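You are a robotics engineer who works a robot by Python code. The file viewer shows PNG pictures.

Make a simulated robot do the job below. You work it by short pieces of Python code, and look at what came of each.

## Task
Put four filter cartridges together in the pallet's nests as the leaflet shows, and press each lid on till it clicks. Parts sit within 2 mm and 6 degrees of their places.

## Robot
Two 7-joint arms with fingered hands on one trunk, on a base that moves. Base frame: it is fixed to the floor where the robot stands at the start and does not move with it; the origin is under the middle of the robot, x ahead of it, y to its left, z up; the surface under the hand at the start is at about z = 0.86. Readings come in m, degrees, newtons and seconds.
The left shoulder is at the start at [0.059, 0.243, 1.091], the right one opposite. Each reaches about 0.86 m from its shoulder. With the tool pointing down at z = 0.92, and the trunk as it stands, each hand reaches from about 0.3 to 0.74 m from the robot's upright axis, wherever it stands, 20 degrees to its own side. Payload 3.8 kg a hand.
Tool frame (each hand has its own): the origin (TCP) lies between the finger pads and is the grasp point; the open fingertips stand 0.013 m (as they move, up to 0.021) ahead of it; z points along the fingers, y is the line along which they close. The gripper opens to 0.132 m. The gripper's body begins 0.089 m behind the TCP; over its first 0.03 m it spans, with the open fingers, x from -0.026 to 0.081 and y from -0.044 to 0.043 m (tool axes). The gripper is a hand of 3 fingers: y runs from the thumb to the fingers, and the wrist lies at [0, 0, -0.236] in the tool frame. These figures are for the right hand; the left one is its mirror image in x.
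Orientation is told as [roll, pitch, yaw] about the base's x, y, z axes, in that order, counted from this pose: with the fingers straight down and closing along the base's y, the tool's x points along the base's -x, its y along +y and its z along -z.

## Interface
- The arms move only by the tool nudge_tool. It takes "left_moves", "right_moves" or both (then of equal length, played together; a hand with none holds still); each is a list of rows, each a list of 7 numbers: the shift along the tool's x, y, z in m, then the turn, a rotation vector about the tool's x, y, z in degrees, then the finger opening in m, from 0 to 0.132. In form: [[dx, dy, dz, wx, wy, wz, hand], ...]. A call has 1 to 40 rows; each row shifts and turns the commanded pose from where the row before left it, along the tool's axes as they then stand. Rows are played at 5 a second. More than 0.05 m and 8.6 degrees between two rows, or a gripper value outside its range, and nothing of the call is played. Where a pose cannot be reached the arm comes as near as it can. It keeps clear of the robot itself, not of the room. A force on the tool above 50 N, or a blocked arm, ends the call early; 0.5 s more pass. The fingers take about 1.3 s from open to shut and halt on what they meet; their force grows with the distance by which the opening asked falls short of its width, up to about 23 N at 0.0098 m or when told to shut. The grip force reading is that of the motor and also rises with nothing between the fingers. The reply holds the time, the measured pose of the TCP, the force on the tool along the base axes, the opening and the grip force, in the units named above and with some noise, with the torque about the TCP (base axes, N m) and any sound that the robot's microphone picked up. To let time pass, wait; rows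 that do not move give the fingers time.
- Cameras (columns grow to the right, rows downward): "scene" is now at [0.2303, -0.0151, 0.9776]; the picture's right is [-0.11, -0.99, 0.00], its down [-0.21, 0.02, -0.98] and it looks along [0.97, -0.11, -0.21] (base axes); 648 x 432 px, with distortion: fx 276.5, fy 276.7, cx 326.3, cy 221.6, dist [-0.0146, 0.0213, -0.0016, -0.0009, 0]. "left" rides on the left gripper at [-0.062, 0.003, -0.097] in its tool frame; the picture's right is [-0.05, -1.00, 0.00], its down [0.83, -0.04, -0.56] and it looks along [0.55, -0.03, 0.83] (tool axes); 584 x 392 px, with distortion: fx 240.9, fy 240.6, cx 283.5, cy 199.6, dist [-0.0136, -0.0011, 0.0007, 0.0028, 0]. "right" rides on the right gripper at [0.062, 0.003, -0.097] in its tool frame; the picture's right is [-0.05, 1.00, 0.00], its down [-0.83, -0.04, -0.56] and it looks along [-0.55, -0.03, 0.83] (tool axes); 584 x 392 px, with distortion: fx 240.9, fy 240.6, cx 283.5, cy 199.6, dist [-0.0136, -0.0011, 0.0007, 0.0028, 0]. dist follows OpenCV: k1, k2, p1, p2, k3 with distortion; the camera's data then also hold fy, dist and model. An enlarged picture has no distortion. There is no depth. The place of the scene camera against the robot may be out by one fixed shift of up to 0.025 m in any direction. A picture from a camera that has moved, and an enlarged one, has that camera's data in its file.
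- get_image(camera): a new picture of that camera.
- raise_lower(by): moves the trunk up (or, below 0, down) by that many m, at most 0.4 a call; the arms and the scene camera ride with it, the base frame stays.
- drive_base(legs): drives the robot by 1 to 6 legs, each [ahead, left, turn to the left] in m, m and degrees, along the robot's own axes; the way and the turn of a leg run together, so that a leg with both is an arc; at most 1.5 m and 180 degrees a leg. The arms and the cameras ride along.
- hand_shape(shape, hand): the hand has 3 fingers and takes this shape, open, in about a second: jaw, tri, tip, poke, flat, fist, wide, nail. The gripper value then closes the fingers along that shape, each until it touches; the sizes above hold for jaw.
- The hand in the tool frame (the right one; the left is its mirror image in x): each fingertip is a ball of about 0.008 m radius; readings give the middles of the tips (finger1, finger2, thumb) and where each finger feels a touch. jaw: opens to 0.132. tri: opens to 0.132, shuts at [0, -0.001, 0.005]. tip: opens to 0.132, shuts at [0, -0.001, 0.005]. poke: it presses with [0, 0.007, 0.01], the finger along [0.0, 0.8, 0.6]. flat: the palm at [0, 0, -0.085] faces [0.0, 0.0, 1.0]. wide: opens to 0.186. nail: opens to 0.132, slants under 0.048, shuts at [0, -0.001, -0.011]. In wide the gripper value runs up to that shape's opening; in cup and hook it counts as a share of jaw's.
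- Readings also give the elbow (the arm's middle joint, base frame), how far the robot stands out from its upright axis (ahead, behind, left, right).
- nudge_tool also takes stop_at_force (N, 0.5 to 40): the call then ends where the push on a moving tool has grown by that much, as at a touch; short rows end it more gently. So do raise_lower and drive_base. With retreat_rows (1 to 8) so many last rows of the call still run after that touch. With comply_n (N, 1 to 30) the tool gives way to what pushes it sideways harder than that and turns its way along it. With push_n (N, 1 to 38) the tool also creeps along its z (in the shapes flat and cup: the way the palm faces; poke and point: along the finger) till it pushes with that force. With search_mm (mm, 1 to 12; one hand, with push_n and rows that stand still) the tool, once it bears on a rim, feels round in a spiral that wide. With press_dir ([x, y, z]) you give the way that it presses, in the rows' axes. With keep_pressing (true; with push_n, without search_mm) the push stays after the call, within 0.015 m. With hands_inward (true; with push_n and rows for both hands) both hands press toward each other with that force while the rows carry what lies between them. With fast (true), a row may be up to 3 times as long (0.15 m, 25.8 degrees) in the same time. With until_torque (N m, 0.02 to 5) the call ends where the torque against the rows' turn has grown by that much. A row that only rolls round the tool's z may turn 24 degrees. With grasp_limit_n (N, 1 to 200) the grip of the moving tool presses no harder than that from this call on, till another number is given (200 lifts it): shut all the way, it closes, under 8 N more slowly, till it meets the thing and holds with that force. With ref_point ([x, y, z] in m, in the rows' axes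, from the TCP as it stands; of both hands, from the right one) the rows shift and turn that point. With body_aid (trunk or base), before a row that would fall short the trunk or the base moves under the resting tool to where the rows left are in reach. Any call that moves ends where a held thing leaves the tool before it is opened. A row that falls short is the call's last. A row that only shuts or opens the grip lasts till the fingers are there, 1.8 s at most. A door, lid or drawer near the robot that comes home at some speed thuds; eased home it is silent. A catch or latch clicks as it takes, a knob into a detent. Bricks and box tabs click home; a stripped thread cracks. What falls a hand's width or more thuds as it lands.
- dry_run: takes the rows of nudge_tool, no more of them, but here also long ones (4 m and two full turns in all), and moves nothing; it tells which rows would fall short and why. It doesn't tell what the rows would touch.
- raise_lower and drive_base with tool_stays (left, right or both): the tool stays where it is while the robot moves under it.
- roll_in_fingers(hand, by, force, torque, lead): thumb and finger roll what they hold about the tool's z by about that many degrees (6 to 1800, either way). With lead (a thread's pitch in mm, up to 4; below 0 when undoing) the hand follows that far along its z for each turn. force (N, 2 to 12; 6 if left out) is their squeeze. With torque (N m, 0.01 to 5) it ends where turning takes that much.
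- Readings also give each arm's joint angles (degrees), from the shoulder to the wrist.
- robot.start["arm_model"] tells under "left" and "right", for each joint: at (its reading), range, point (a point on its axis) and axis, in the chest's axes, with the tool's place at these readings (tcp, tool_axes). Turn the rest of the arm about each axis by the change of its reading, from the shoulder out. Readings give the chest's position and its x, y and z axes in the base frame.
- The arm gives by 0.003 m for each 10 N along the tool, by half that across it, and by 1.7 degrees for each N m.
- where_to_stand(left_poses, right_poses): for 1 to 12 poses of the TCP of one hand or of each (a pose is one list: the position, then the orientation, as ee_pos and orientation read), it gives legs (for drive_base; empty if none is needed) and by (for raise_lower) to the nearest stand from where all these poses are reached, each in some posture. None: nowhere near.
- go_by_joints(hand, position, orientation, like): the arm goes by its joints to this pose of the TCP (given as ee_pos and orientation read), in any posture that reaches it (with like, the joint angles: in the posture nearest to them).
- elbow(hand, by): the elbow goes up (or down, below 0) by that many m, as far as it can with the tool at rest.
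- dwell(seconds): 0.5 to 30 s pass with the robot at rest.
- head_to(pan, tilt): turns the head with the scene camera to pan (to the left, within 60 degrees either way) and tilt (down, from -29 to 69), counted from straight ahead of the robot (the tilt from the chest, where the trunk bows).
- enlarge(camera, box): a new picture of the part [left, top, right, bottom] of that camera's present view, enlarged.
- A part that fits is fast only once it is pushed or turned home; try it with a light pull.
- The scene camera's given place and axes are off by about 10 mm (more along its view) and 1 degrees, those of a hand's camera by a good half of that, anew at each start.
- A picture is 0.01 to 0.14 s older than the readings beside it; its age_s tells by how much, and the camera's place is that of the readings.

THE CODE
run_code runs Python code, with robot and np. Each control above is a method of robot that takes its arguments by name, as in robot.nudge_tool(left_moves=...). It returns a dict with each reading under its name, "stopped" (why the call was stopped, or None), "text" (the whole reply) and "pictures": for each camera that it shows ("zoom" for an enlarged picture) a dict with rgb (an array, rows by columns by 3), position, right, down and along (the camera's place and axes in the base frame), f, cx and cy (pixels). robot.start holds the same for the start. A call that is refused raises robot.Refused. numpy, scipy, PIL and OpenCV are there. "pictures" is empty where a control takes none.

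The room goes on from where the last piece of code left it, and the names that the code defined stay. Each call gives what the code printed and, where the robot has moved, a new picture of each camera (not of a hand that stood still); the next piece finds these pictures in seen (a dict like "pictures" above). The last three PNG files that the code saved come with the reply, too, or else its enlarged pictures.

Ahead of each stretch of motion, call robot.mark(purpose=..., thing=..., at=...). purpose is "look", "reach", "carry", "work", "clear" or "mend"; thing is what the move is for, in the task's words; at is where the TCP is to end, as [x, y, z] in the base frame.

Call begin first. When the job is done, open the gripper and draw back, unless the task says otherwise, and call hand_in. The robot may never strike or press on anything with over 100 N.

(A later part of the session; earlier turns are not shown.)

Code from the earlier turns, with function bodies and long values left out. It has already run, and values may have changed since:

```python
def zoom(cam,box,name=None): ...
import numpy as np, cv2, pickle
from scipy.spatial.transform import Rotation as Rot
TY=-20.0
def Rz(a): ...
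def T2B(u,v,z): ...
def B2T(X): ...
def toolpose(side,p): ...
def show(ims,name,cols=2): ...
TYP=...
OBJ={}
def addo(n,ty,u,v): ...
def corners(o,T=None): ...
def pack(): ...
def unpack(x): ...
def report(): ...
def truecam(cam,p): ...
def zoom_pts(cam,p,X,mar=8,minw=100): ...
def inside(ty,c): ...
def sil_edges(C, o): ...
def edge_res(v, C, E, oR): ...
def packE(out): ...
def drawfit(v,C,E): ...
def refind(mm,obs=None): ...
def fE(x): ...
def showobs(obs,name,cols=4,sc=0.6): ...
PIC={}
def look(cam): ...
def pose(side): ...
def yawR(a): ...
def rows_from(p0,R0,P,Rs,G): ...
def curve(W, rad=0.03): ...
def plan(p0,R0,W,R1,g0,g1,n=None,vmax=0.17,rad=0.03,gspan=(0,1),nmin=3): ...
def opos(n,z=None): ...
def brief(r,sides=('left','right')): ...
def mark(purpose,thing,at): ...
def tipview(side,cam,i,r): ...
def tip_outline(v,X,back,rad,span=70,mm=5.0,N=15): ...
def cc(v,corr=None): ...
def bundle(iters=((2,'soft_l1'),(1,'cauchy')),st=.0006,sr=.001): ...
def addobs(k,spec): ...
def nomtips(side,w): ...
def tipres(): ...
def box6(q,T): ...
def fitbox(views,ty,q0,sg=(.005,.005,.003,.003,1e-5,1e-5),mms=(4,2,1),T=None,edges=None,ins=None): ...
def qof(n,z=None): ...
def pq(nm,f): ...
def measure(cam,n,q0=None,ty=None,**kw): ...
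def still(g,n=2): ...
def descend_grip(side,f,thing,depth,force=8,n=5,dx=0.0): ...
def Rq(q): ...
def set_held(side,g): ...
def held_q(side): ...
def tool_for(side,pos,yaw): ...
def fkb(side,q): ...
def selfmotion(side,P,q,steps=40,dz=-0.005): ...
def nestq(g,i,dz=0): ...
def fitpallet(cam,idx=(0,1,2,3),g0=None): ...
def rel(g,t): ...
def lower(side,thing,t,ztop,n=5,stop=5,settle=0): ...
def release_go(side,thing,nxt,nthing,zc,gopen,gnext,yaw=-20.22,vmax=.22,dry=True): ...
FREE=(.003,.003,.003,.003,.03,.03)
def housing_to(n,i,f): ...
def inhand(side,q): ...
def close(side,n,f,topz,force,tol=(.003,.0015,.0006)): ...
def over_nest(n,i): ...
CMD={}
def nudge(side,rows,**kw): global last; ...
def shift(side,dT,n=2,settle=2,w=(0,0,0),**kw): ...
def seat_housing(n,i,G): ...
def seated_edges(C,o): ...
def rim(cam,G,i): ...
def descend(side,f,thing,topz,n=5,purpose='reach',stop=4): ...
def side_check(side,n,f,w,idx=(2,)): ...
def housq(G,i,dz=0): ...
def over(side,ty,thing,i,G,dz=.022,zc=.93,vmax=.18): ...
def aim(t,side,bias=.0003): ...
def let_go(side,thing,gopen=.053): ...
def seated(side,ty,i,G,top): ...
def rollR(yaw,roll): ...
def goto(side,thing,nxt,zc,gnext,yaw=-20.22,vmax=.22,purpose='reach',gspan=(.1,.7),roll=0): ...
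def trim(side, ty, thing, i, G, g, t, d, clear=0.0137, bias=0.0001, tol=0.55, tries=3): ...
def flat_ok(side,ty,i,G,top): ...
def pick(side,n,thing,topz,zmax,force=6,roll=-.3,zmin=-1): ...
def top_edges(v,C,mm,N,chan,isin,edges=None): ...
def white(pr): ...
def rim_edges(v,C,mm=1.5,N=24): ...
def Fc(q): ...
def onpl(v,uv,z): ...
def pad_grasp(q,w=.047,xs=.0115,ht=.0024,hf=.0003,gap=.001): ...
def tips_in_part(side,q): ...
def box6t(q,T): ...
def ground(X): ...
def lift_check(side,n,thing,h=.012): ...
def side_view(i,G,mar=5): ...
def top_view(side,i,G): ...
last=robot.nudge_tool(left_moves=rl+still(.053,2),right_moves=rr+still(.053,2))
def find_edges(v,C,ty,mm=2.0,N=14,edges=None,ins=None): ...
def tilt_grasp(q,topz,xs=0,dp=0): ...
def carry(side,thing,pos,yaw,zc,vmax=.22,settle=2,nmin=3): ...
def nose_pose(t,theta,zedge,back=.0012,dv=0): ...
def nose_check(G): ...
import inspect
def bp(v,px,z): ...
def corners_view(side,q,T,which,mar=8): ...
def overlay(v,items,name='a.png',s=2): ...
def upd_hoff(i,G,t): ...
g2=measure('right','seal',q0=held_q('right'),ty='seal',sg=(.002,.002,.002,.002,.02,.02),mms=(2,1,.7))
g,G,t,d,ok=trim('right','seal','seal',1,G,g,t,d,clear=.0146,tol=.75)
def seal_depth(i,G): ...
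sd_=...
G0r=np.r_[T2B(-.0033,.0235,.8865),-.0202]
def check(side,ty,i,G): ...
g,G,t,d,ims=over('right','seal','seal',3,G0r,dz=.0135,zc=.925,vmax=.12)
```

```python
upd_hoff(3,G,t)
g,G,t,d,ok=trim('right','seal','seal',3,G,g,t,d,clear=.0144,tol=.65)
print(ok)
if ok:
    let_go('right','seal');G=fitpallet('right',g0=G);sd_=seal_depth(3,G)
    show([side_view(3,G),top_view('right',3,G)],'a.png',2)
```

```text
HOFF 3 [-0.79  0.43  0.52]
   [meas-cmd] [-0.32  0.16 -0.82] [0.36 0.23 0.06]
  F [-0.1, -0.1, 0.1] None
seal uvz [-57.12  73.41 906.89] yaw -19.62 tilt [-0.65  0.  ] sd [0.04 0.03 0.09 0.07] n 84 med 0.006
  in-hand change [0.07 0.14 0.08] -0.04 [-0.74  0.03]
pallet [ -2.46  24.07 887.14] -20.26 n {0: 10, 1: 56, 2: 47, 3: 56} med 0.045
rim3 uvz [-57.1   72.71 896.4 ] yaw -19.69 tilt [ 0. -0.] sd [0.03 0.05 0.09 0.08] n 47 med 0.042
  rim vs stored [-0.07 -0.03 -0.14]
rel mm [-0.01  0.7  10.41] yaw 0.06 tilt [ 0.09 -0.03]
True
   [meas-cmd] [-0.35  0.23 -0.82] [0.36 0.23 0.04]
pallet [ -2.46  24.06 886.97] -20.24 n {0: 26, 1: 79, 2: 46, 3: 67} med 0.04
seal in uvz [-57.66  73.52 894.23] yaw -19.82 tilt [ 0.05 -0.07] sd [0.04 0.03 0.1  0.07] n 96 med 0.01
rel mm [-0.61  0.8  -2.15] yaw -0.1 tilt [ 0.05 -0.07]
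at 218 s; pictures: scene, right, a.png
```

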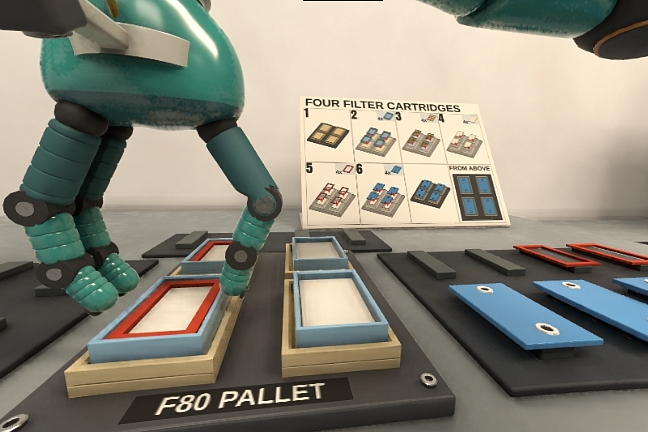

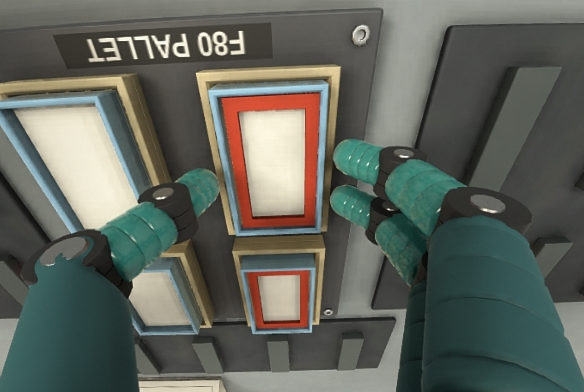

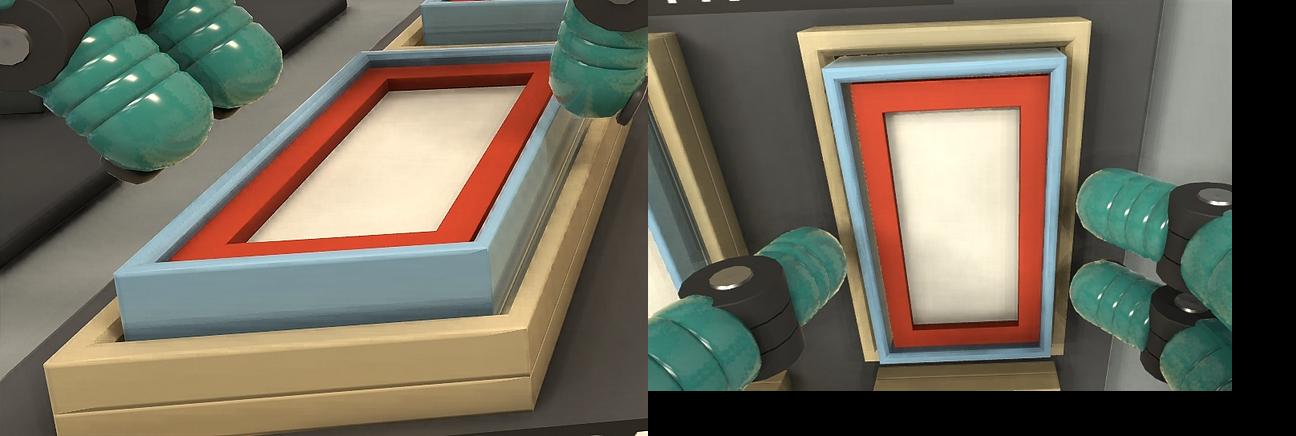

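```python
goto('right','seal',opos('seal2',.908),.925,.053,roll=-.3)
g=pick('right','seal2','seal',.0037,.0042,zmin=.0026)
show(g['ims']+[zoom_pts('scene',PIC['scene'],box6(g['q'],TYP['seal']),mar=14)['rgb']],'a.png',2)
```

```text
[meas-cmd] [ 0.61  0.1  -1.78] [0.23 0.12 0.22]
seal2 uvz [  56.74 -315.73  877.31] yaw -20.2 tilt [-0.  0.] sd [0.03 0.03 0.07 0.06] n 96 med 0.047
   [meas-cmd] [ 0.27  0.   -2.34] [ 0.13  0.07 -0.13]
  F 0.2 None None
seal2 uvz [  56.89 -316.    876.08] yaw -20.25 tilt [-0.01  0.15] sd [0.04 0.03 0.08 0.06] n 96 med 0.021
  before closing [-0.43 -0.07  4.37] [ 0.2   0.2  -0.31]
  corrected [0.     0.     0.6661]
   [meas-cmd] [ 1.18 -0.65 -2.37] [ 0.15  0.06 -0.09]
t 224.1 stopped None
right [0.586, -0.2809, 0.8794] [0.1, 0.0, -20.4] F [-0.2, -0.3, 2.1] w 0.0383 gf 6.1 tips [[0.0117, 0.0279, 0.0053], [-0.0118, 0.0275, 0.0045], [0.0006, -0.0284, 0.0037]] q [87.7, 80.1, -59.1, 98.8, 92.6, -89.6, -49.7]
  > right_touch: [[0.0118, 0.0226, 0.008], [-0.0112, 0.0219, 0.0076], [-0.0004, -0.0213, 0.0038]]
  > right joints allow a turn about the tool's z of: [220.0, -120.0]
seal2 uvz [  57.79 -317.25  876.35] yaw -20.47 tilt [0.1  0.18] sd [0.04 0.03 0.1  0.07] n 86 med 0.021
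in hand mm [-0.42 -0.67  3.39] rot [ 0.12  0.23 -0.04]
at 224 s; pictures: scene, right, a.png
```

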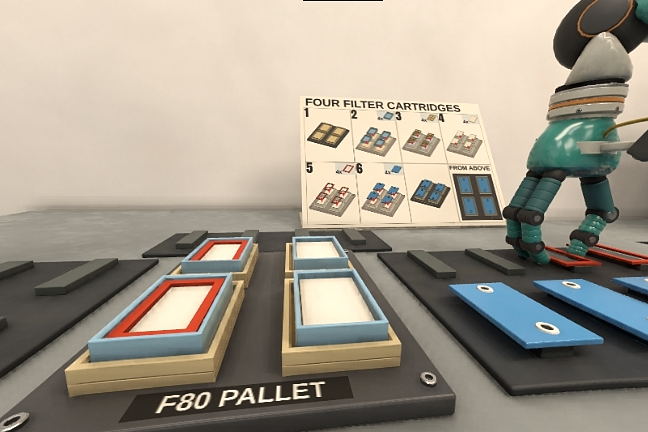

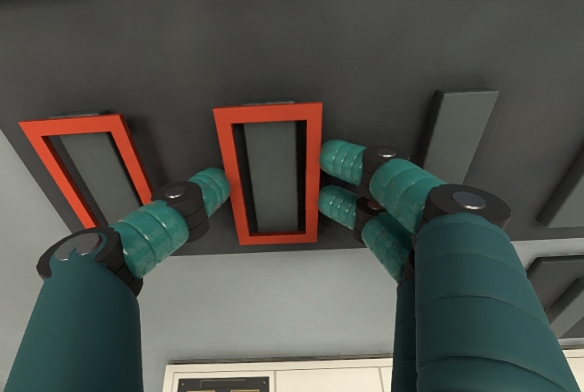

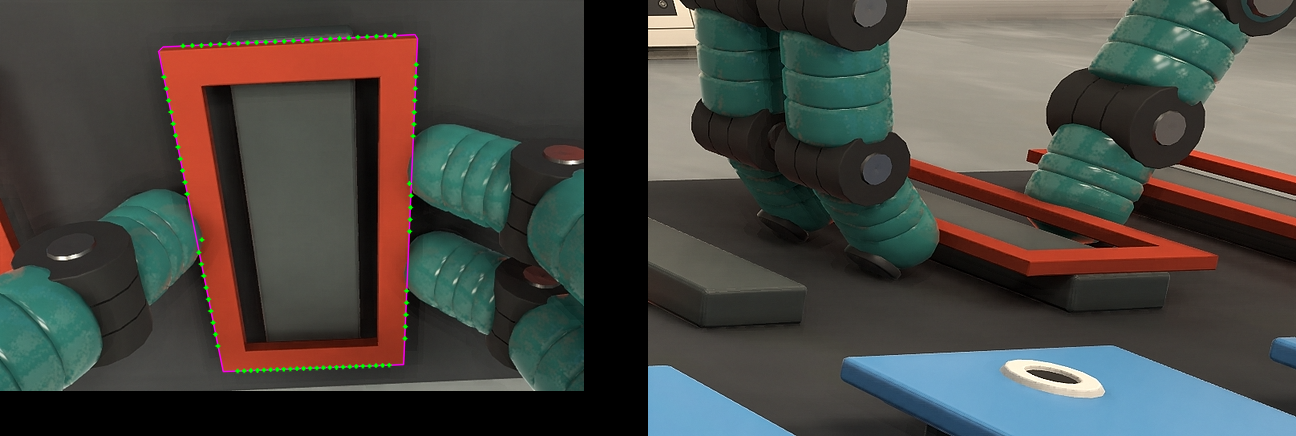

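```python
g,G,t,d,ims=over('right','seal','seal',0,G0r,dz=.0138,zc=.925,vmax=.12)
show(ims,'a.png',2)
```

```text
[meas-cmd] [   7.31 -260.64    9.72] [ 0.28  0.29 -0.65]
t 226.0 stopped stopped in row 8 (right hand): the held thing left the tool; the commanded pose is now the measured one
right [0.5962, -0.2509, 0.9236] [0.2, -0.1, -20.6] F [-0.8, 0.2, 0.6] w 0.0201 gf 0.0 tips [[0.0127, 0.0196, 0.0047], [-0.0126, 0.0196, 0.0049], [-0.0001, -0.0193, 0.0038]] q [92.8, 77.3, -57.7, 99.6, 94.5, -95.3, -44.8]
  > right joints allow a turn about the tool's z of: [210.0, -120.0]
  > stopped in row 8 (right hand): the held thing left the tool; the commanded pose is now the measured one
at-target mm [   5.7207 -259.6761   11.3916] [ 0.18  0.18 -0.56]
Traceback (most recent call last):
  File "code126", line 1, in <module>
    g,G,t,d,ims=over('right','seal','seal',0,G0r,dz=.0138,zc=.925,vmax=.12)
                ~~~~^^^^^^^^^^^^^^^^^^^^^^^^^^^^^^^^^^^^^^^^^^^^^^^^^^^^^^^
  File "code59", line 15, in over
    if last['stopped']: raise RuntimeError('stopped')
                        ^^^^^^^^^^^^^^^^^^^^^^^^^^^^^
RuntimeError: stopped
at 226 s; pictures: scene, right
```

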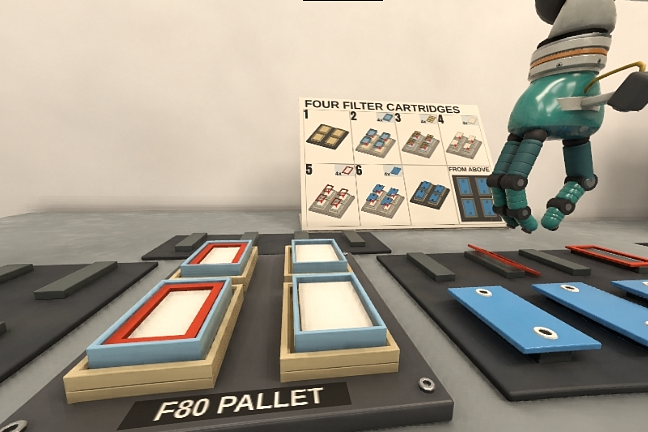

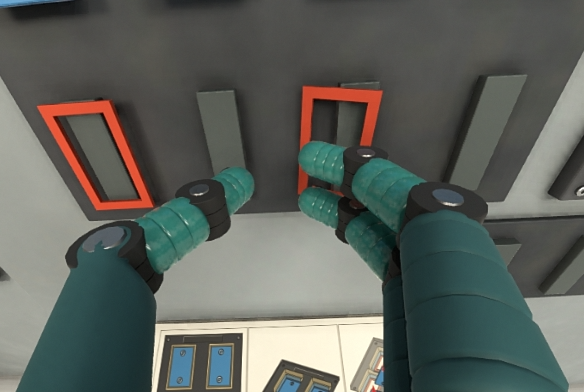

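```python
print(last['text'])
z1=zoom('scene',(440,215,570,300));z2=zoom('right',(240,70,440,230))
show([z1['rgb'],z2['rgb']],'a.png',2)
```

```text
t: 226.0
left_ee_pos: [0.7456, 0.3263, 0.978]
left_orientation: [-0.2, 0.0, -20.4]
left_contact_force: [-0.3, 0.2, 0.1]
left_torque: [0.05, 0.02, 0.0]
left_grip_width: 0.0524
left_finger_force: 0.1
left_shape: jaw
left_fingertips: [[-0.0121, 0.0336, 0.0043], [0.0126, 0.0342, 0.005], [0.0004, -0.0352, 0.0046]]
left_joint angles: [97.7, 86.3, -56.9, 111.3, -76.9, 97.7, -40.0]
left_elbow: [0.6197, 0.5957, 1.163]
right_ee_pos: [0.5962, -0.2509, 0.9236]
right_orientation: [0.2, -0.1, -20.6]
right_contact_force: [-0.8, 0.2, 0.6]
right_torque: [0.02, -0.06, -0.01]
right_grip_width: 0.0201
right_finger_force: 0.0
right_shape: jaw
right_fingertips: [[0.0127, 0.0196, 0.0047], [-0.0126, 0.0196, 0.0049], [-0.0001, -0.0193, 0.0038]]
right_joint angles: [92.8, 77.3, -57.7, 99.6, 94.5, -95.3, -44.8]
right_elbow: [0.3132, -0.3475, 1.1313]
right joints allow a turn about the tool's z of: [210.0, -120.0]
trunk travel left (down, up): [-0.404, 0.078]
robot x, y, heading: [0.2096, 0.2036, -20.0]
stands out: [0.567, 0.28, 0.573, 0.553]
chest position: [0.2432, 0.1931, 1.1068]
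chest axes: [[0.863, -0.3148, -0.3951], [0.343, 0.9393, 0.0008], [0.3709, -0.1362, 0.9186]]
head pan, tilt: [-6.5, 12.2]
stopped in row 8 (right hand): the held thing left the tool; the commanded pose is now the measured one
at 227 s; pictures: a.png
```

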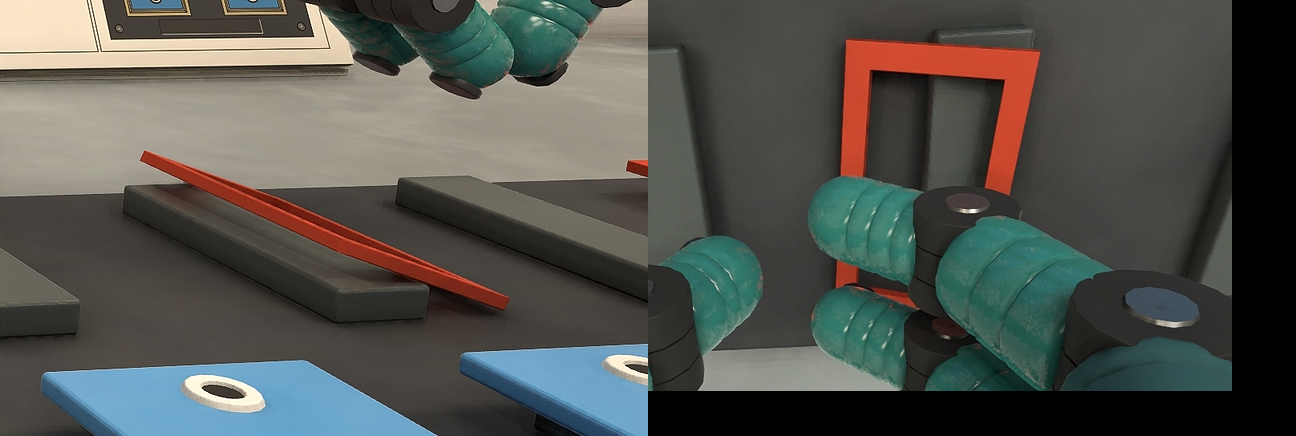

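```python
look('right');look('scene')
q0=np.r_[T2B(.057,-.249,.8762),-.0212,np.radians(20),0]
v=zoom_pts('right',PIC['right'],box6(q0,TYP['seal']),mar=14)
_=overlay(v,[(q0,(0,255,0),TYP['seal'])],name=None)
f=measure('right','seal2',q0=q0,ty='seal',sg=(.006,.006,.004,.005,.15,.05),mms=(6,4,2,1))
show([_[::2,::2]]+f['ims'],'a.png',2)
q=f['q'];print((np.array([B2T(x) for x in box6(q,TYP['seal'])])*1000).round(1))
```

```text
seal2 uvz [  58.2  -248.91  876.4 ] yaw -23.48 tilt [18.74  1.29] sd [0.14 0.16 0.65 0.14] n 53 med 0.015
[[  95.6 -230.9  882.4]
 [  23.4 -226.8  884. ]
 [  20.8 -266.9  870.4]
 [  93.  -271.   868.8]
 [  95.6 -230.   879.6]
 [  23.4 -225.8  881.2]
 [  20.8 -265.9  867.5]
 [  93.  -270.   865.9]]
at 227 s; pictures: a.png
```

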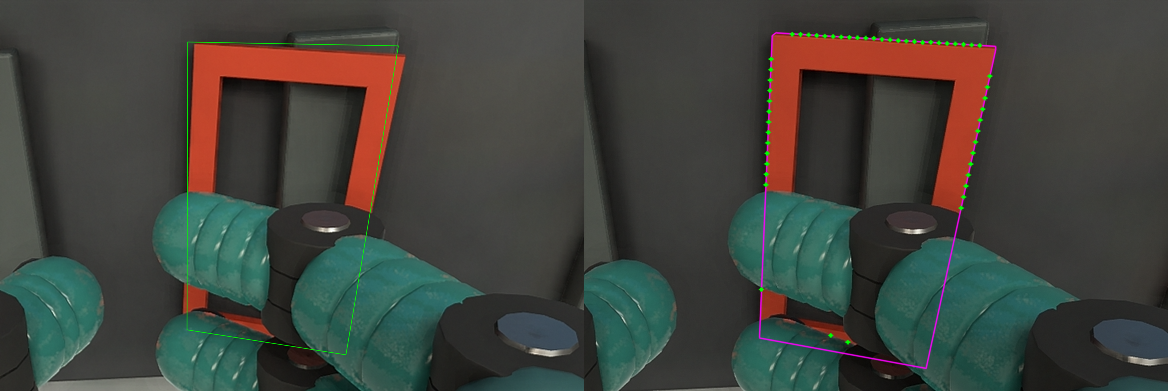

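```python
CMD.clear()
goto('right','seal',T2B(.058,-.192,.902),.90,.09,roll=0,purpose='mend',vmax=.12,gspan=(0,.6))
brief(last,('right',))
f=measure('right','seal2',q0=q,ty='seal',sg=(.003,.003,.003,.003,.05,.03),mms=(3,2,1));q=f['q']
tips_in_part('right',q)
show(f['ims']+[zoom('scene',(400,195,570,305))['rgb']],'a.png',2)
```

```text
[meas-cmd] [-1.39 -0.29  0.19] [ 0.3  -0.1  -0.32]
t 228.4 stopped None
right [0.63, -0.1643, 0.9009] [0.1, -0.1, -20.6] F [-0.6, 0.1, 0.9] w 0.0896 gf 0.0 tips [[0.0113, 0.0532, 0.0061], [-0.0112, 0.0532, 0.0053], [-0.0006, -0.0541, 0.0047]] q [96.4, 65.3, -61.1, 100.5, 91.2, -94.9, -32.6]
  > left_mean force: [-0.15, 0.2, 0.04]
  > right_mean force: [-0.25, 0.13, -0.13]
  > right joints allow a turn about the tool's z of: [200.0, -130.0]
seal2 uvz [  56.5  -250.    876.52] yaw -23.44 tilt [19.19  1.05] sd [0.03 0.1  0.17 0.1 ] n 87 med 0.006
   tip [  45.8 -139.   896.3] [-17.3 110.5 -17.8]
   tip [  68.3 -139.2  897.2] [  5.1 112.  -17. ]
   tip [  56.7 -246.4  897.2] [-0.4 10.2 18.3]
at 228 s; pictures: scene, right, a.png
```

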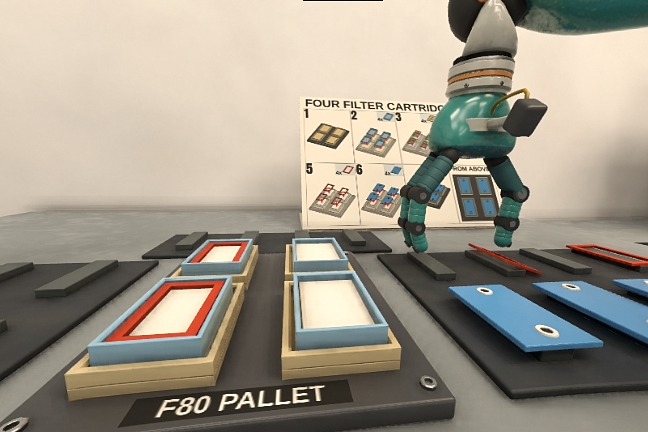

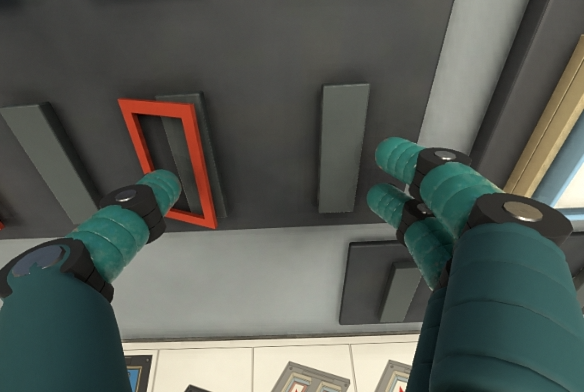

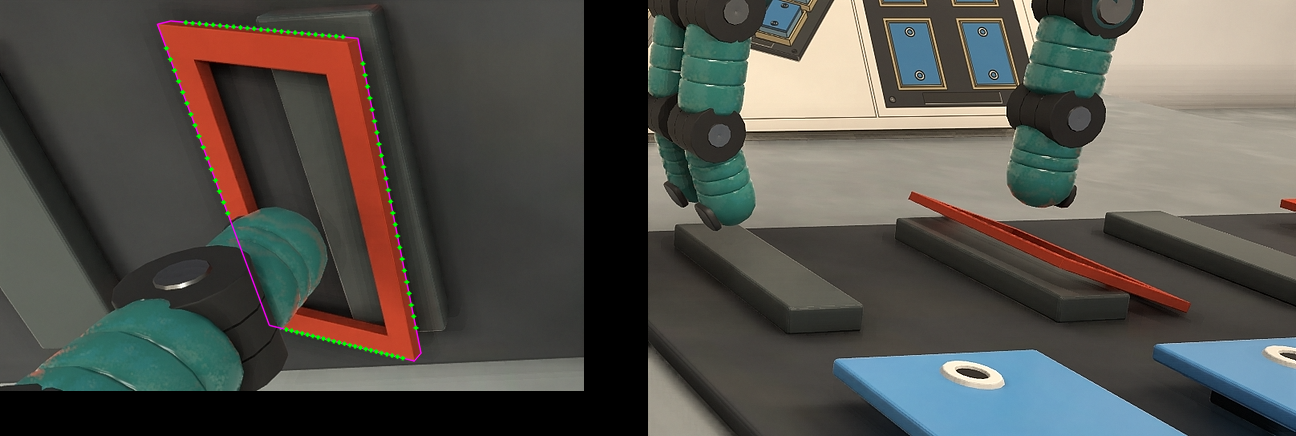

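```python
p,R=toolpose('right',PIC['right'])
W=[p+Rz(TY)@np.array([0,0,-.0141]),p+Rz(TY)@np.array([0,.0155,-.0141])]
rows=plan(p,R,W,R,.09,.09,n=9,rad=.004)
mark('mend','seal',W[-1]);nudge('right',rows+still(.09,1),stop_at_force=4);brief(last,('right',));look('scene')
tips_in_part('right',q)
show([zoom('right',(100,80,300,240))['rgb'],zoom('scene',(400,195,570,305))['rgb']],'a.png',2)
```

```text
[meas-cmd] [0.44 0.45 0.49] [ 0.08 -0.01 -0.33]
t 230.6 stopped None
right [0.636, -0.15, 0.8882] [0.1, 0.0, -20.6] F [1.0, 0.4, -0.3] w 0.0902 gf 0.0 tips [[0.0113, 0.0532, 0.0061], [-0.0112, 0.0532, 0.0053], [0.0004, -0.0553, 0.004]] q [95.8, 62.8, -61.8, 100.3, 89.6, -94.1, -30.8]
  > right joints allow a turn about the tool's z of: [200.0, -140.0]
   tip [  47.5 -122.8  882.3] [-16.3 121.2 -36.4]
   tip [  70.  -123.   883.1] [  6.2 122.6 -35.6]
   tip [  57.4 -231.4  884.2] [-0.3 20.1  1.2]
at 231 s; pictures: scene, right, a.png
```

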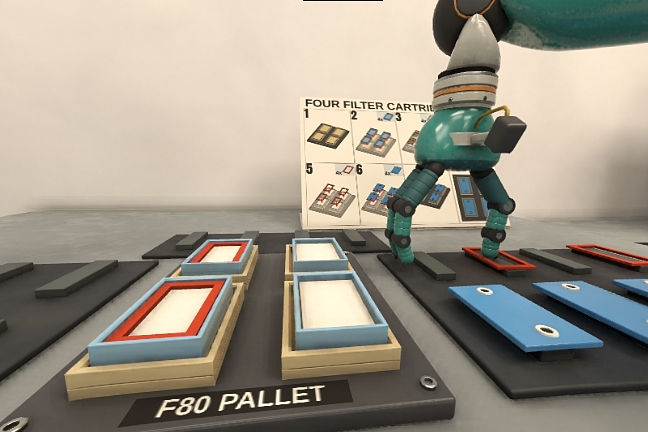

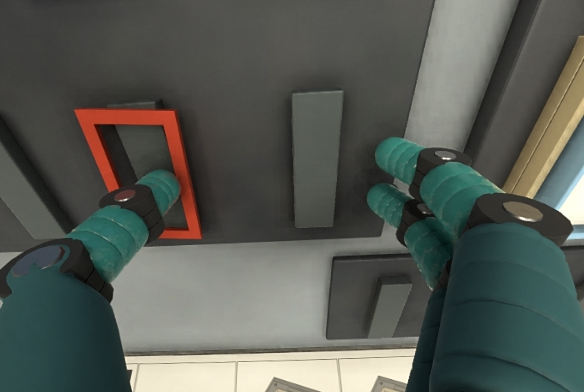

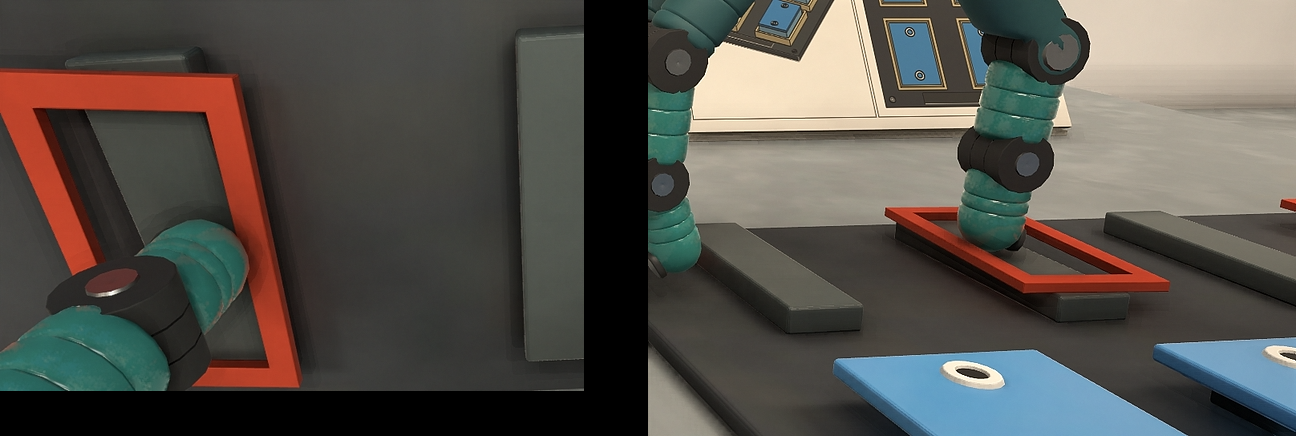

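```python
f=measure('right','seal2',q0=np.r_[T2B(.058,-.240,.8772),-.0225,0,0],ty='seal',sg=(.005,.005,.002,.005,.01,.01),mms=(5,3,2,1));q=f['q']
print(OBJ['seal2']);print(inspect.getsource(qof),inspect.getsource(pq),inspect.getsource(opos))
show(f['ims'],'a.png',1)
```

```text
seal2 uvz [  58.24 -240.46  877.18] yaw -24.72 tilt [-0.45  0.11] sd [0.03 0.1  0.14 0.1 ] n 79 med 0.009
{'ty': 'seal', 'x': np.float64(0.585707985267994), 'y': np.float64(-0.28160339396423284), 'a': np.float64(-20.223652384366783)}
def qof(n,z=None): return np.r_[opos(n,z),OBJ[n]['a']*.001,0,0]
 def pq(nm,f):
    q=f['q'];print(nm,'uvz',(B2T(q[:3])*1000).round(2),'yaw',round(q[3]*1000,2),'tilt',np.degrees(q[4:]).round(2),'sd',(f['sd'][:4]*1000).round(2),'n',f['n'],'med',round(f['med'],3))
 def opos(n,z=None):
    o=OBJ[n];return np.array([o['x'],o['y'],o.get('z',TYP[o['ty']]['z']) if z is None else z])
at 231 s; pictures: a.png
```

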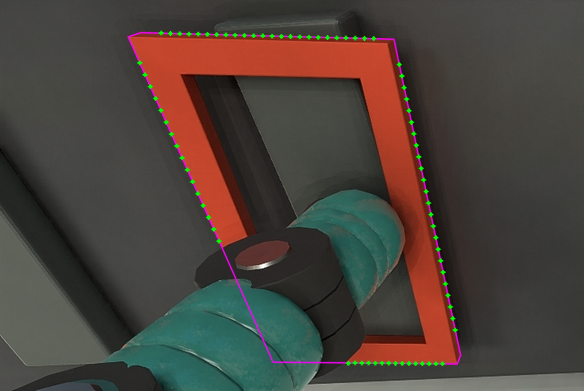

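```python
OBJ['seal2'].update(x=q[0],y=q[1],a=q[3]*1000)
goto('right','seal',opos('seal2',.901),.903,.053,yaw=q[3]*1000,roll=-.8,purpose='mend',vmax=.12,gspan=(.2,.9))
g=pick('right','seal2','seal',.0034,.0040,zmin=.0026,roll=-.8,force=5)
show(g['ims']+[zoom_pts('scene',PIC['scene'],box6(g['q'],TYP['seal']),mar=14)['rgb']],'a.png',2)
```

```text
[meas-cmd] [-0.61 -0.25  1.55] [-0.01 -0.17  0.04]
seal2 uvz [  58.27 -240.21  877.95] yaw -24.93 tilt [-0.  0.] sd [0.03 0.03 0.07 0.06] n 96 med 0.046
   [meas-cmd] [-1.11  0.39  2.4 ] [-0.08 -0.29  0.1 ]
  F 1.0 [None, None, [0.0019, -0.0392, 0.014]] None
seal2 uvz [  57.31 -239.53  879.22] yaw -24.99 tilt [-0.02  0.22] sd [0.03 0.03 0.08 0.06] n 96 med 0.024
  before closing [ 0.41 -0.03  2.98] [0.75 0.34 0.12]
   [meas-cmd] [-1.09  0.24  2.6 ] [-0.12 -0.28  0.1 ]
t 234.6 stopped None
right [0.6145, -0.2106, 0.8803] [0.6, -0.2, -24.8] F [-0.4, -0.8, 1.8] w 0.04 gf 0.7 tips [[0.0116, 0.0283, 0.0055], [-0.0121, 0.0282, 0.006], [0.0006, -0.03, 0.0042]] q [90.7, 71.0, -59.4, 100.8, 90.1, -91.8, -34.7]
  > left_mean force: [-0.15, -0.03, -0.14]
  > right_mean force: [-0.25, -0.51, 1.22]
  > right_touch: [[0.0122, 0.0218, 0.0044], [-0.0111, 0.0215, 0.0057], [0.0005, -0.0287, 0.0095]]
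  > right joints allow a turn about the tool's z of: [200.0, -130.0]
seal2 uvz [  57.31 -239.62  879.38] yaw -24.96 tilt [0.03 0.36] sd [0.04 0.03 0.09 0.07] n 93 med 0.027
in hand mm [0.44 0.03 3.02] rot [0.67 0.48 0.09]
Traceback (most recent call last):
  File "code132", line 3, in <module>
    g=pick('right','seal2','seal',.0034,.0040,zmin=.0026,roll=-.8,force=5)
  File "code67", line 21, in pick
    assert abs(last[side+'_grip_width']-TYP[OBJ[n]['ty']]['W']+.003)<.004 and g['med']<.1 and last[side+'_finger_force']>.6*force
           ^^^^^^^^^^^^^^^^^^^^^^^^^^^^^^^^^^^^^^^^^^^^^^^^^^^^^^^^^^^^^^^^^^^^^^^^^^^^^^^^^^^^^^^^^^^^^^^^^^^^^^^^^^^^^^^^^^^^^^
AssertionError
at 235 s; pictures: scene, right, 1086_zoom.png, 1089_zoom.png, 1093_zoom.png
```

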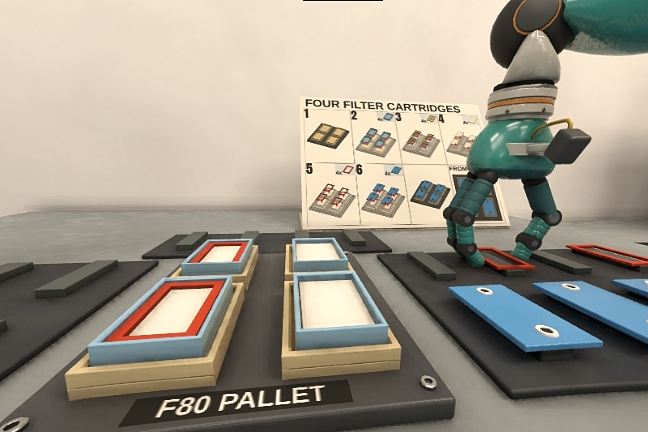

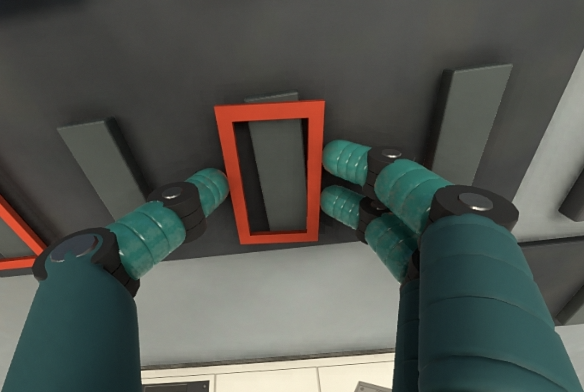

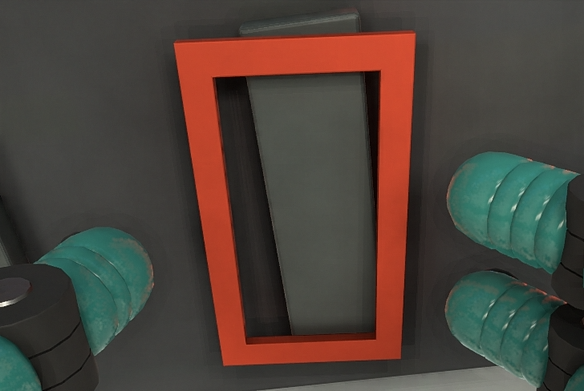

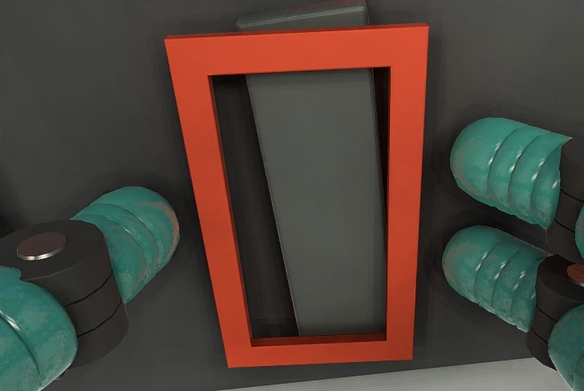

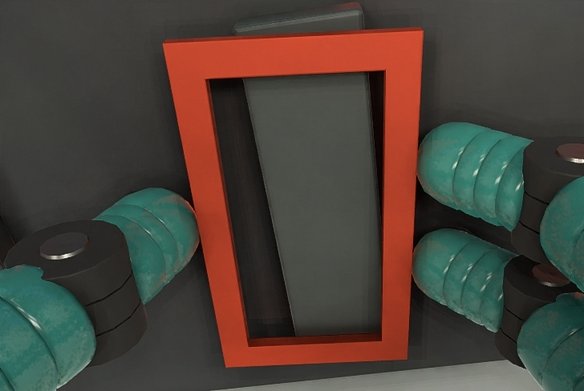

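```python
mark('mend','seal',pose('right')[0])
nudge('right',[[0,0,-.0004,0,0,0,0]]+still(0.,2),grasp_limit_n=6);brief(last,('right',));look('scene')
g=measure('right','seal2',q0=held_q('right'),sg=FREE);set_held('right',g)
show(g['ims']+[zoom_pts('scene',PIC['scene'],box6(g['q'],TYP['seal']),mar=14)['rgb']],'a.png',2)
```

```text
[meas-cmd] [-1.19  0.41  2.28] [-0.01 -0.28  0.12]
t 235.5 stopped None
right [0.6146, -0.2105, 0.8804] [0.9, 0.0, -24.9] F [0.0, 0.8, -0.4] w 0.0398 gf 5.5 tips [[0.0123, 0.0269, 0.0046], [-0.012, 0.0269, 0.005], [0.0001, -0.0274, 0.0044]] q [90.7, 71.1, -59.4, 100.8, 90.2, -91.7, -34.7]
  > left_mean force: [-0.08, -0.28, 0.08]
  > right_mean force: [0.15, -0.08, -0.04]
  > right_touch: [[0.0119, 0.0198, 0.0052], [-0.0126, 0.021, 0.0053], [-0.0004, -0.0223, 0.0042]]
  > right joints allow a turn about the tool's z of: [200.0, -130.0]
seal2 uvz [  57.2  -239.66  879.81] yaw -25.05 tilt [-0.3  -0.25] sd [0.04 0.04 0.09 0.07] n 85 med 0.026
in hand mm [ 0.43 -0.17  2.66] rot [ 1.1  -0.15  0.2 ]
at 236 s; pictures: scene, a.png
```

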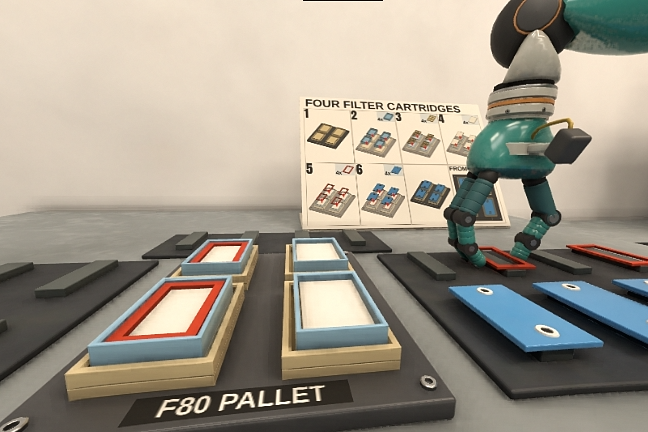

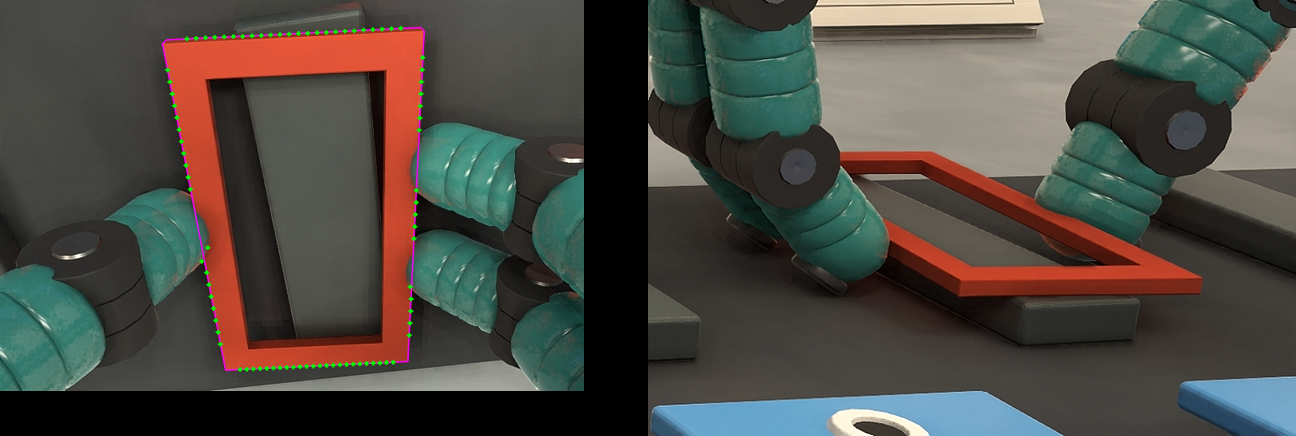

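```python
def carry2(side,thing,pos,yaw,zc=.919,z1=.899,vmax=.11,settle=2,via=None):
    p,R=toolpose(side,PIC[side]);tgt,R1=tool_for(side,pos,yaw);a=B2T(p);b=B2T(tgt)
    W=[np.r_[p[:2],z1]]
    if a[1]<-.14:
        s=(-.11-a[1])/(b[1]-a[1]);W.append(T2B(a[0]+s*(b[0]-a[0]) if via is None else via,-.11,zc))
    else: W=[np.r_[p[:2],zc]]
    W+=[np.r_[tgt[:2],max(zc,tgt[2])],tgt]
    rows=plan(p,R,W,R1,0,0,vmax=vmax,rad=.03)
    tx=robot.dry_run(**{side+'_moves':rows})['text']
    if 'every row' not in tx: raise RuntimeError(tx)
    mark('carry',thing,tgt)
    nudge(side,rows+still(0.,settle));brief(last,(side,))
    p,R=pose(side);look('scene');print('at-target mm',(p-tgt)@Rz(TY)*1000,np.degrees(Rot.from_matrix(R@R1.T).as_rotvec()).round(2))
    if last['stopped']: raise RuntimeError('stopped')
t=housq(G0r,0,.0138);carry2('right','seal',t[:3],t[3]*1000)
g,G,t,d,ims=check('right','seal',0,G0r)
show(ims,'a.png',2)
```

```text
[meas-cmd] [0.37 0.97 1.15] [ 0.23 -0.21 -0.02]
t 239.2 stopped None
right [0.6803, -0.0057, 0.9112] [1.3, 0.2, -20.1] F [0.3, 0.3, 0.0] w 0.0388 gf 6.0 tips [[0.0123, 0.0269, 0.0046], [-0.012, 0.0269, 0.005], [0.0005, -0.0295, 0.0039]] q [105.0, 41.9, -63.6, 91.3, 89.1, -97.1, -18.2]
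  > left_mean force: [0.1, 0.16, 0.17]
  > right_mean force: [0.18, 0.05, -0.25]
  > right_touch: [[0.0119, 0.0207, 0.004], [-0.0102, 0.0211, 0.0052], [-0.0005, -0.0224, 0.0038]]
  > right joints allow a turn about the tool's z of: [190.0, -150.0]
at-target mm [ 2.1497  0.5713 -1.0416] [ 0.26 -0.02 -0.14]
seal uvz [ 51.61 -25.07 907.84] yaw -20.38 tilt [0.21 0.02] sd [0.04 0.03 0.09 0.07] n 83 med 0.013
  in-hand change [ 0.08 -0.19 -0.81] -0.18 [-0.04 -0.05]
in hand mm [ 0.35 -0.38  3.47] rot [ 1.13 -0.2   0.38]
pallet [ -2.69  24.75 886.76] -20.24 n {0: 62, 1: 44, 2: 30, 3: 27} med 0.103
rim0 uvz [ 50.41 -24.78 896.04] yaw -19.94 tilt [-0.  0.] sd [0.04 0.08 0.1  0.11] n 49 med 0.09
  rim vs stored [ 0.44 -0.54 -0.12]
rel mm [ 1.21 -0.29 11.8 ] yaw -0.43 tilt [0.21 0.02]
at 239 s; pictures: scene, right, a.png
```

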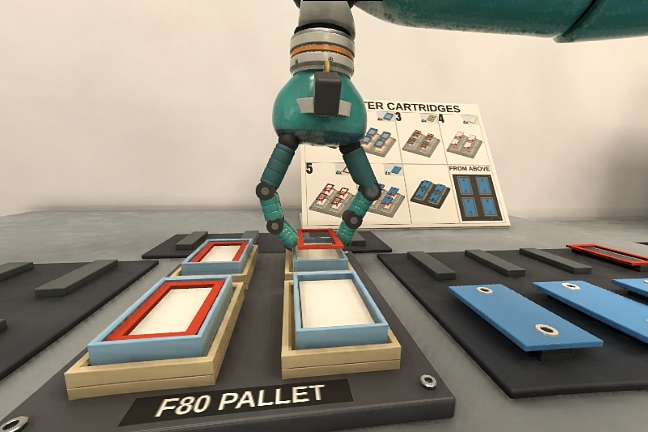

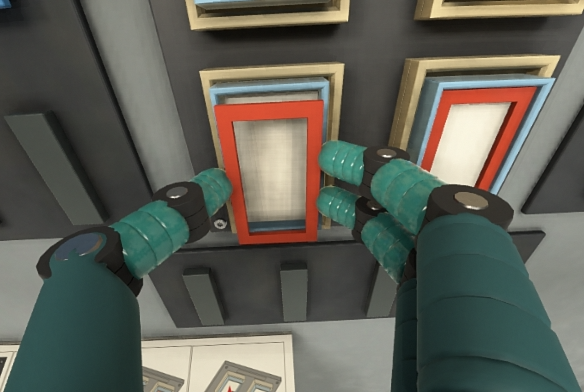

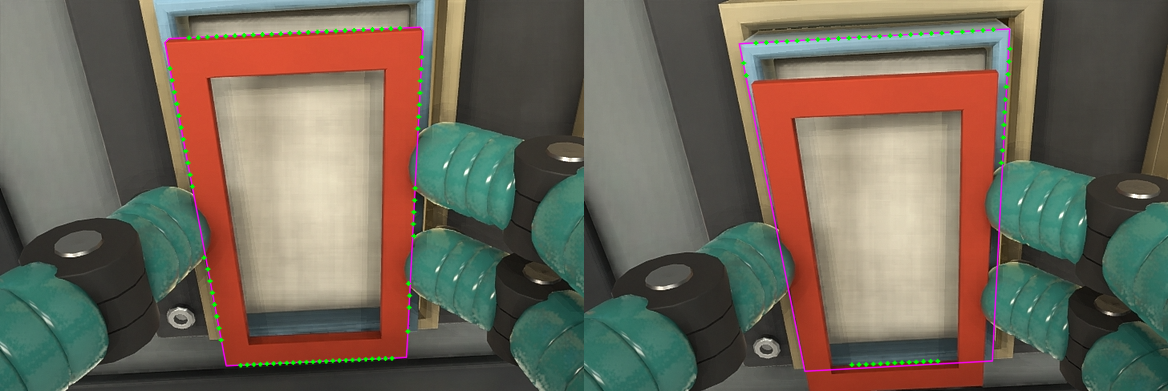

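```python
upd_hoff(0,G,t)
g,G,t,d,ok=trim('right','seal','seal',0,G,g,t,d,clear=.0146,tol=.7)
print(ok)
if ok:
    let_go('right','seal');G=fitpallet('right',g0=G);sd_=seal_depth(0,G)
    show([side_view(0,G),top_view('right',0,G)],'a.png',2)
```

```text
HOFF 0 [-0.7  -1.31  0.29]
   [meas-cmd] [ 0.83 -1.33  1.62] [-0.29 -0.2   0.24]
  F [-0.9, 0.3, -0.3] None
seal uvz [ 50.86 -27.03 907.72] yaw -19.66 tilt [-0.45  0.14] sd [0.04 0.03 0.1  0.07] n 83 med 0.011
  in-hand change [-0.01 -0.01  0.08] 0.03 [-0.13  0.11]
pallet [ -2.55  22.95 887.72] -20.04 n {0: 61, 1: 40, 2: 30, 3: 27} med 0.098
rim0 uvz [ 50.68 -26.39 897.1 ] yaw -19.73 tilt [-0. -0.] sd [0.04 0.06 0.1  0.09] n 35 med 0.028
  rim vs stored [-0.03  0.02 -0.02]
rel mm [ 0.18 -0.64 10.54] yaw 0.07 tilt [-0.32  0.02]
   [meas-cmd] [ 1.37 -0.1  -0.18] [-0.2  -0.21  0.13]
  F [-0.1, -0.7, -0.5] None
seal uvz [ 51.22 -25.06 905.92] yaw -19.77 tilt [-0.31  0.12] sd [0.04 0.03 0.09 0.07] n 84 med 0.01
  in-hand change [-0.01 -0.02  0.08] 0.03 [-0.08  0.1 ]
pallet [ -2.27  24.15 886.  ] -20.15 n {0: 59, 1: 41, 2: 30, 3: 27} med 0.102
rim0 uvz [ 50.86 -25.2  895.32] yaw -19.87 tilt [ 0. -0.] sd [0.03 0.06 0.09 0.09] n 46 med 0.038
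  rim vs stored [-0.03  0.1  -0.08]
rel mm [ 0.36  0.15 10.53] yaw 0.1 tilt [-0.23  0.02]
True
   [meas-cmd] [ 1.27 -0.12 -0.18] [-0.2  -0.2   0.14]
pallet [ -2.35  24.1  886.  ] -20.14 n {0: 66, 1: 40, 2: 30, 3: 27} med 0.101
seal in uvz [ 50.27 -24.87 893.34] yaw -19.71 tilt [ 0.2  -0.67] sd [0.04 0.03 0.1  0.07] n 96 med 0.023
rel mm [-0.57  0.48 -2.07] yaw 0.14 tilt [ 0.2  -0.67]
at 242 s; pictures: scene, right, a.png
```

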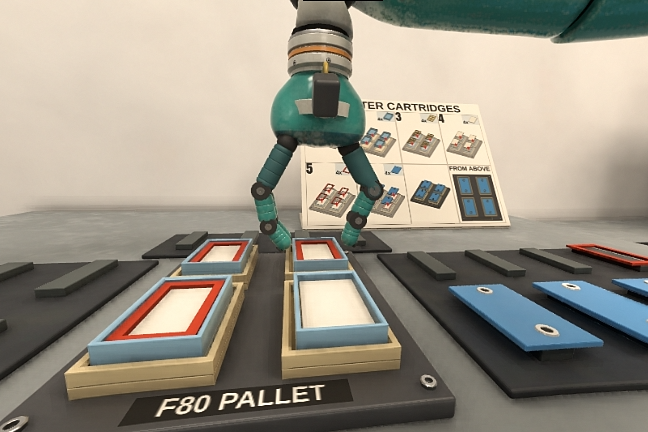

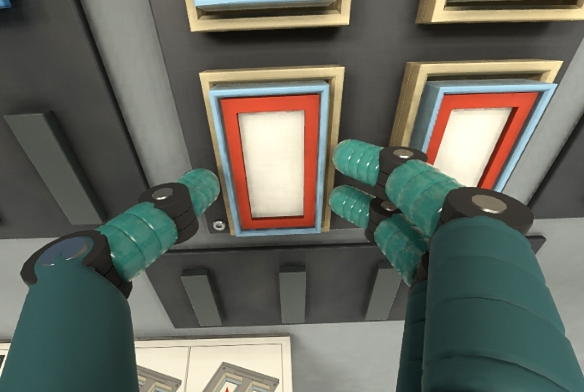

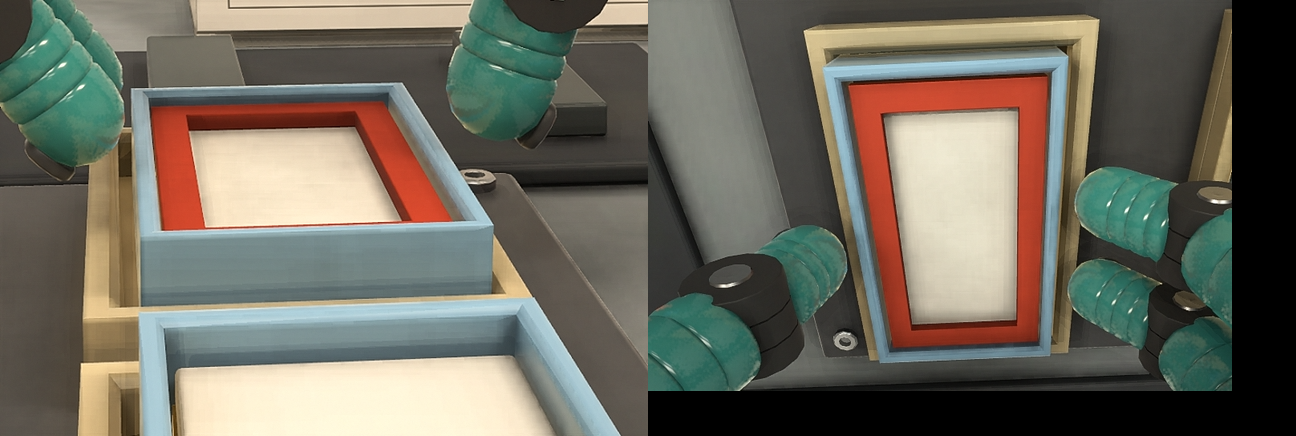

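```python
goto('right','seal',opos('seal3',.906),.922,.053,roll=-.7)
g=pick('right','seal3','seal',.0036,.0042,zmin=.0028,roll=-.7,force=6)
show(g['ims']+[PIC['scene']['rgb']],'a.png',2)
```

```text
[meas-cmd] [-2.14  0.03  1.53] [ 0.14 -0.06 -0.09]
seal3 uvz [  55.44 -396.51  878.42] yaw -20.18 tilt [-0.  0.] sd [0.03 0.03 0.07 0.06] n 96 med 0.041
   [meas-cmd] [0.98 0.81 1.8 ] [-0.06  0.21  0.23]
  F 0.4 None None
seal3 uvz [  57.39 -396.17  877.41] yaw -20.12 tilt [-0.03  0.21] sd [0.03 0.03 0.08 0.06] n 96 med 0.027
  before closing [ 1.13 -0.43  4.87] [ 0.53 -0.07  0.25]
  corrected [0.     0.     1.2731]
   [meas-cmd] [ 0.28 -0.94  2.11] [-0.07  0.17  0.18]
t 247.9 stopped None
right [0.5599, -0.3547, 0.8807] [0.3, 0.2, -19.9] F [0.4, -0.5, 0.0] w 0.0387 gf 6.1 tips [[0.0123, 0.0278, 0.0047], [-0.0115, 0.0275, 0.0058], [0.0007, -0.0289, 0.0039]] q [82.7, 85.7, -57.5, 91.3, 94.4, -87.8, -63.7]
  > right_touch: [[0.0118, 0.0206, 0.0047], [-0.0106, 0.0207, 0.0058], [-0.0011, -0.0235, 0.0058]]
  > right joints allow a turn about the tool's z of: [230.0, -100.0]
seal3 uvz [  56.94 -397.85  877.96] yaw -20.28 tilt [0.02 0.26] sd [0.04 0.03 0.09 0.07] n 87 med 0.021
in hand mm [ 0.88 -0.36  3.37] rot [0.46 0.02 0.37]
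at 248 s; pictures: scene, right, a.png
```

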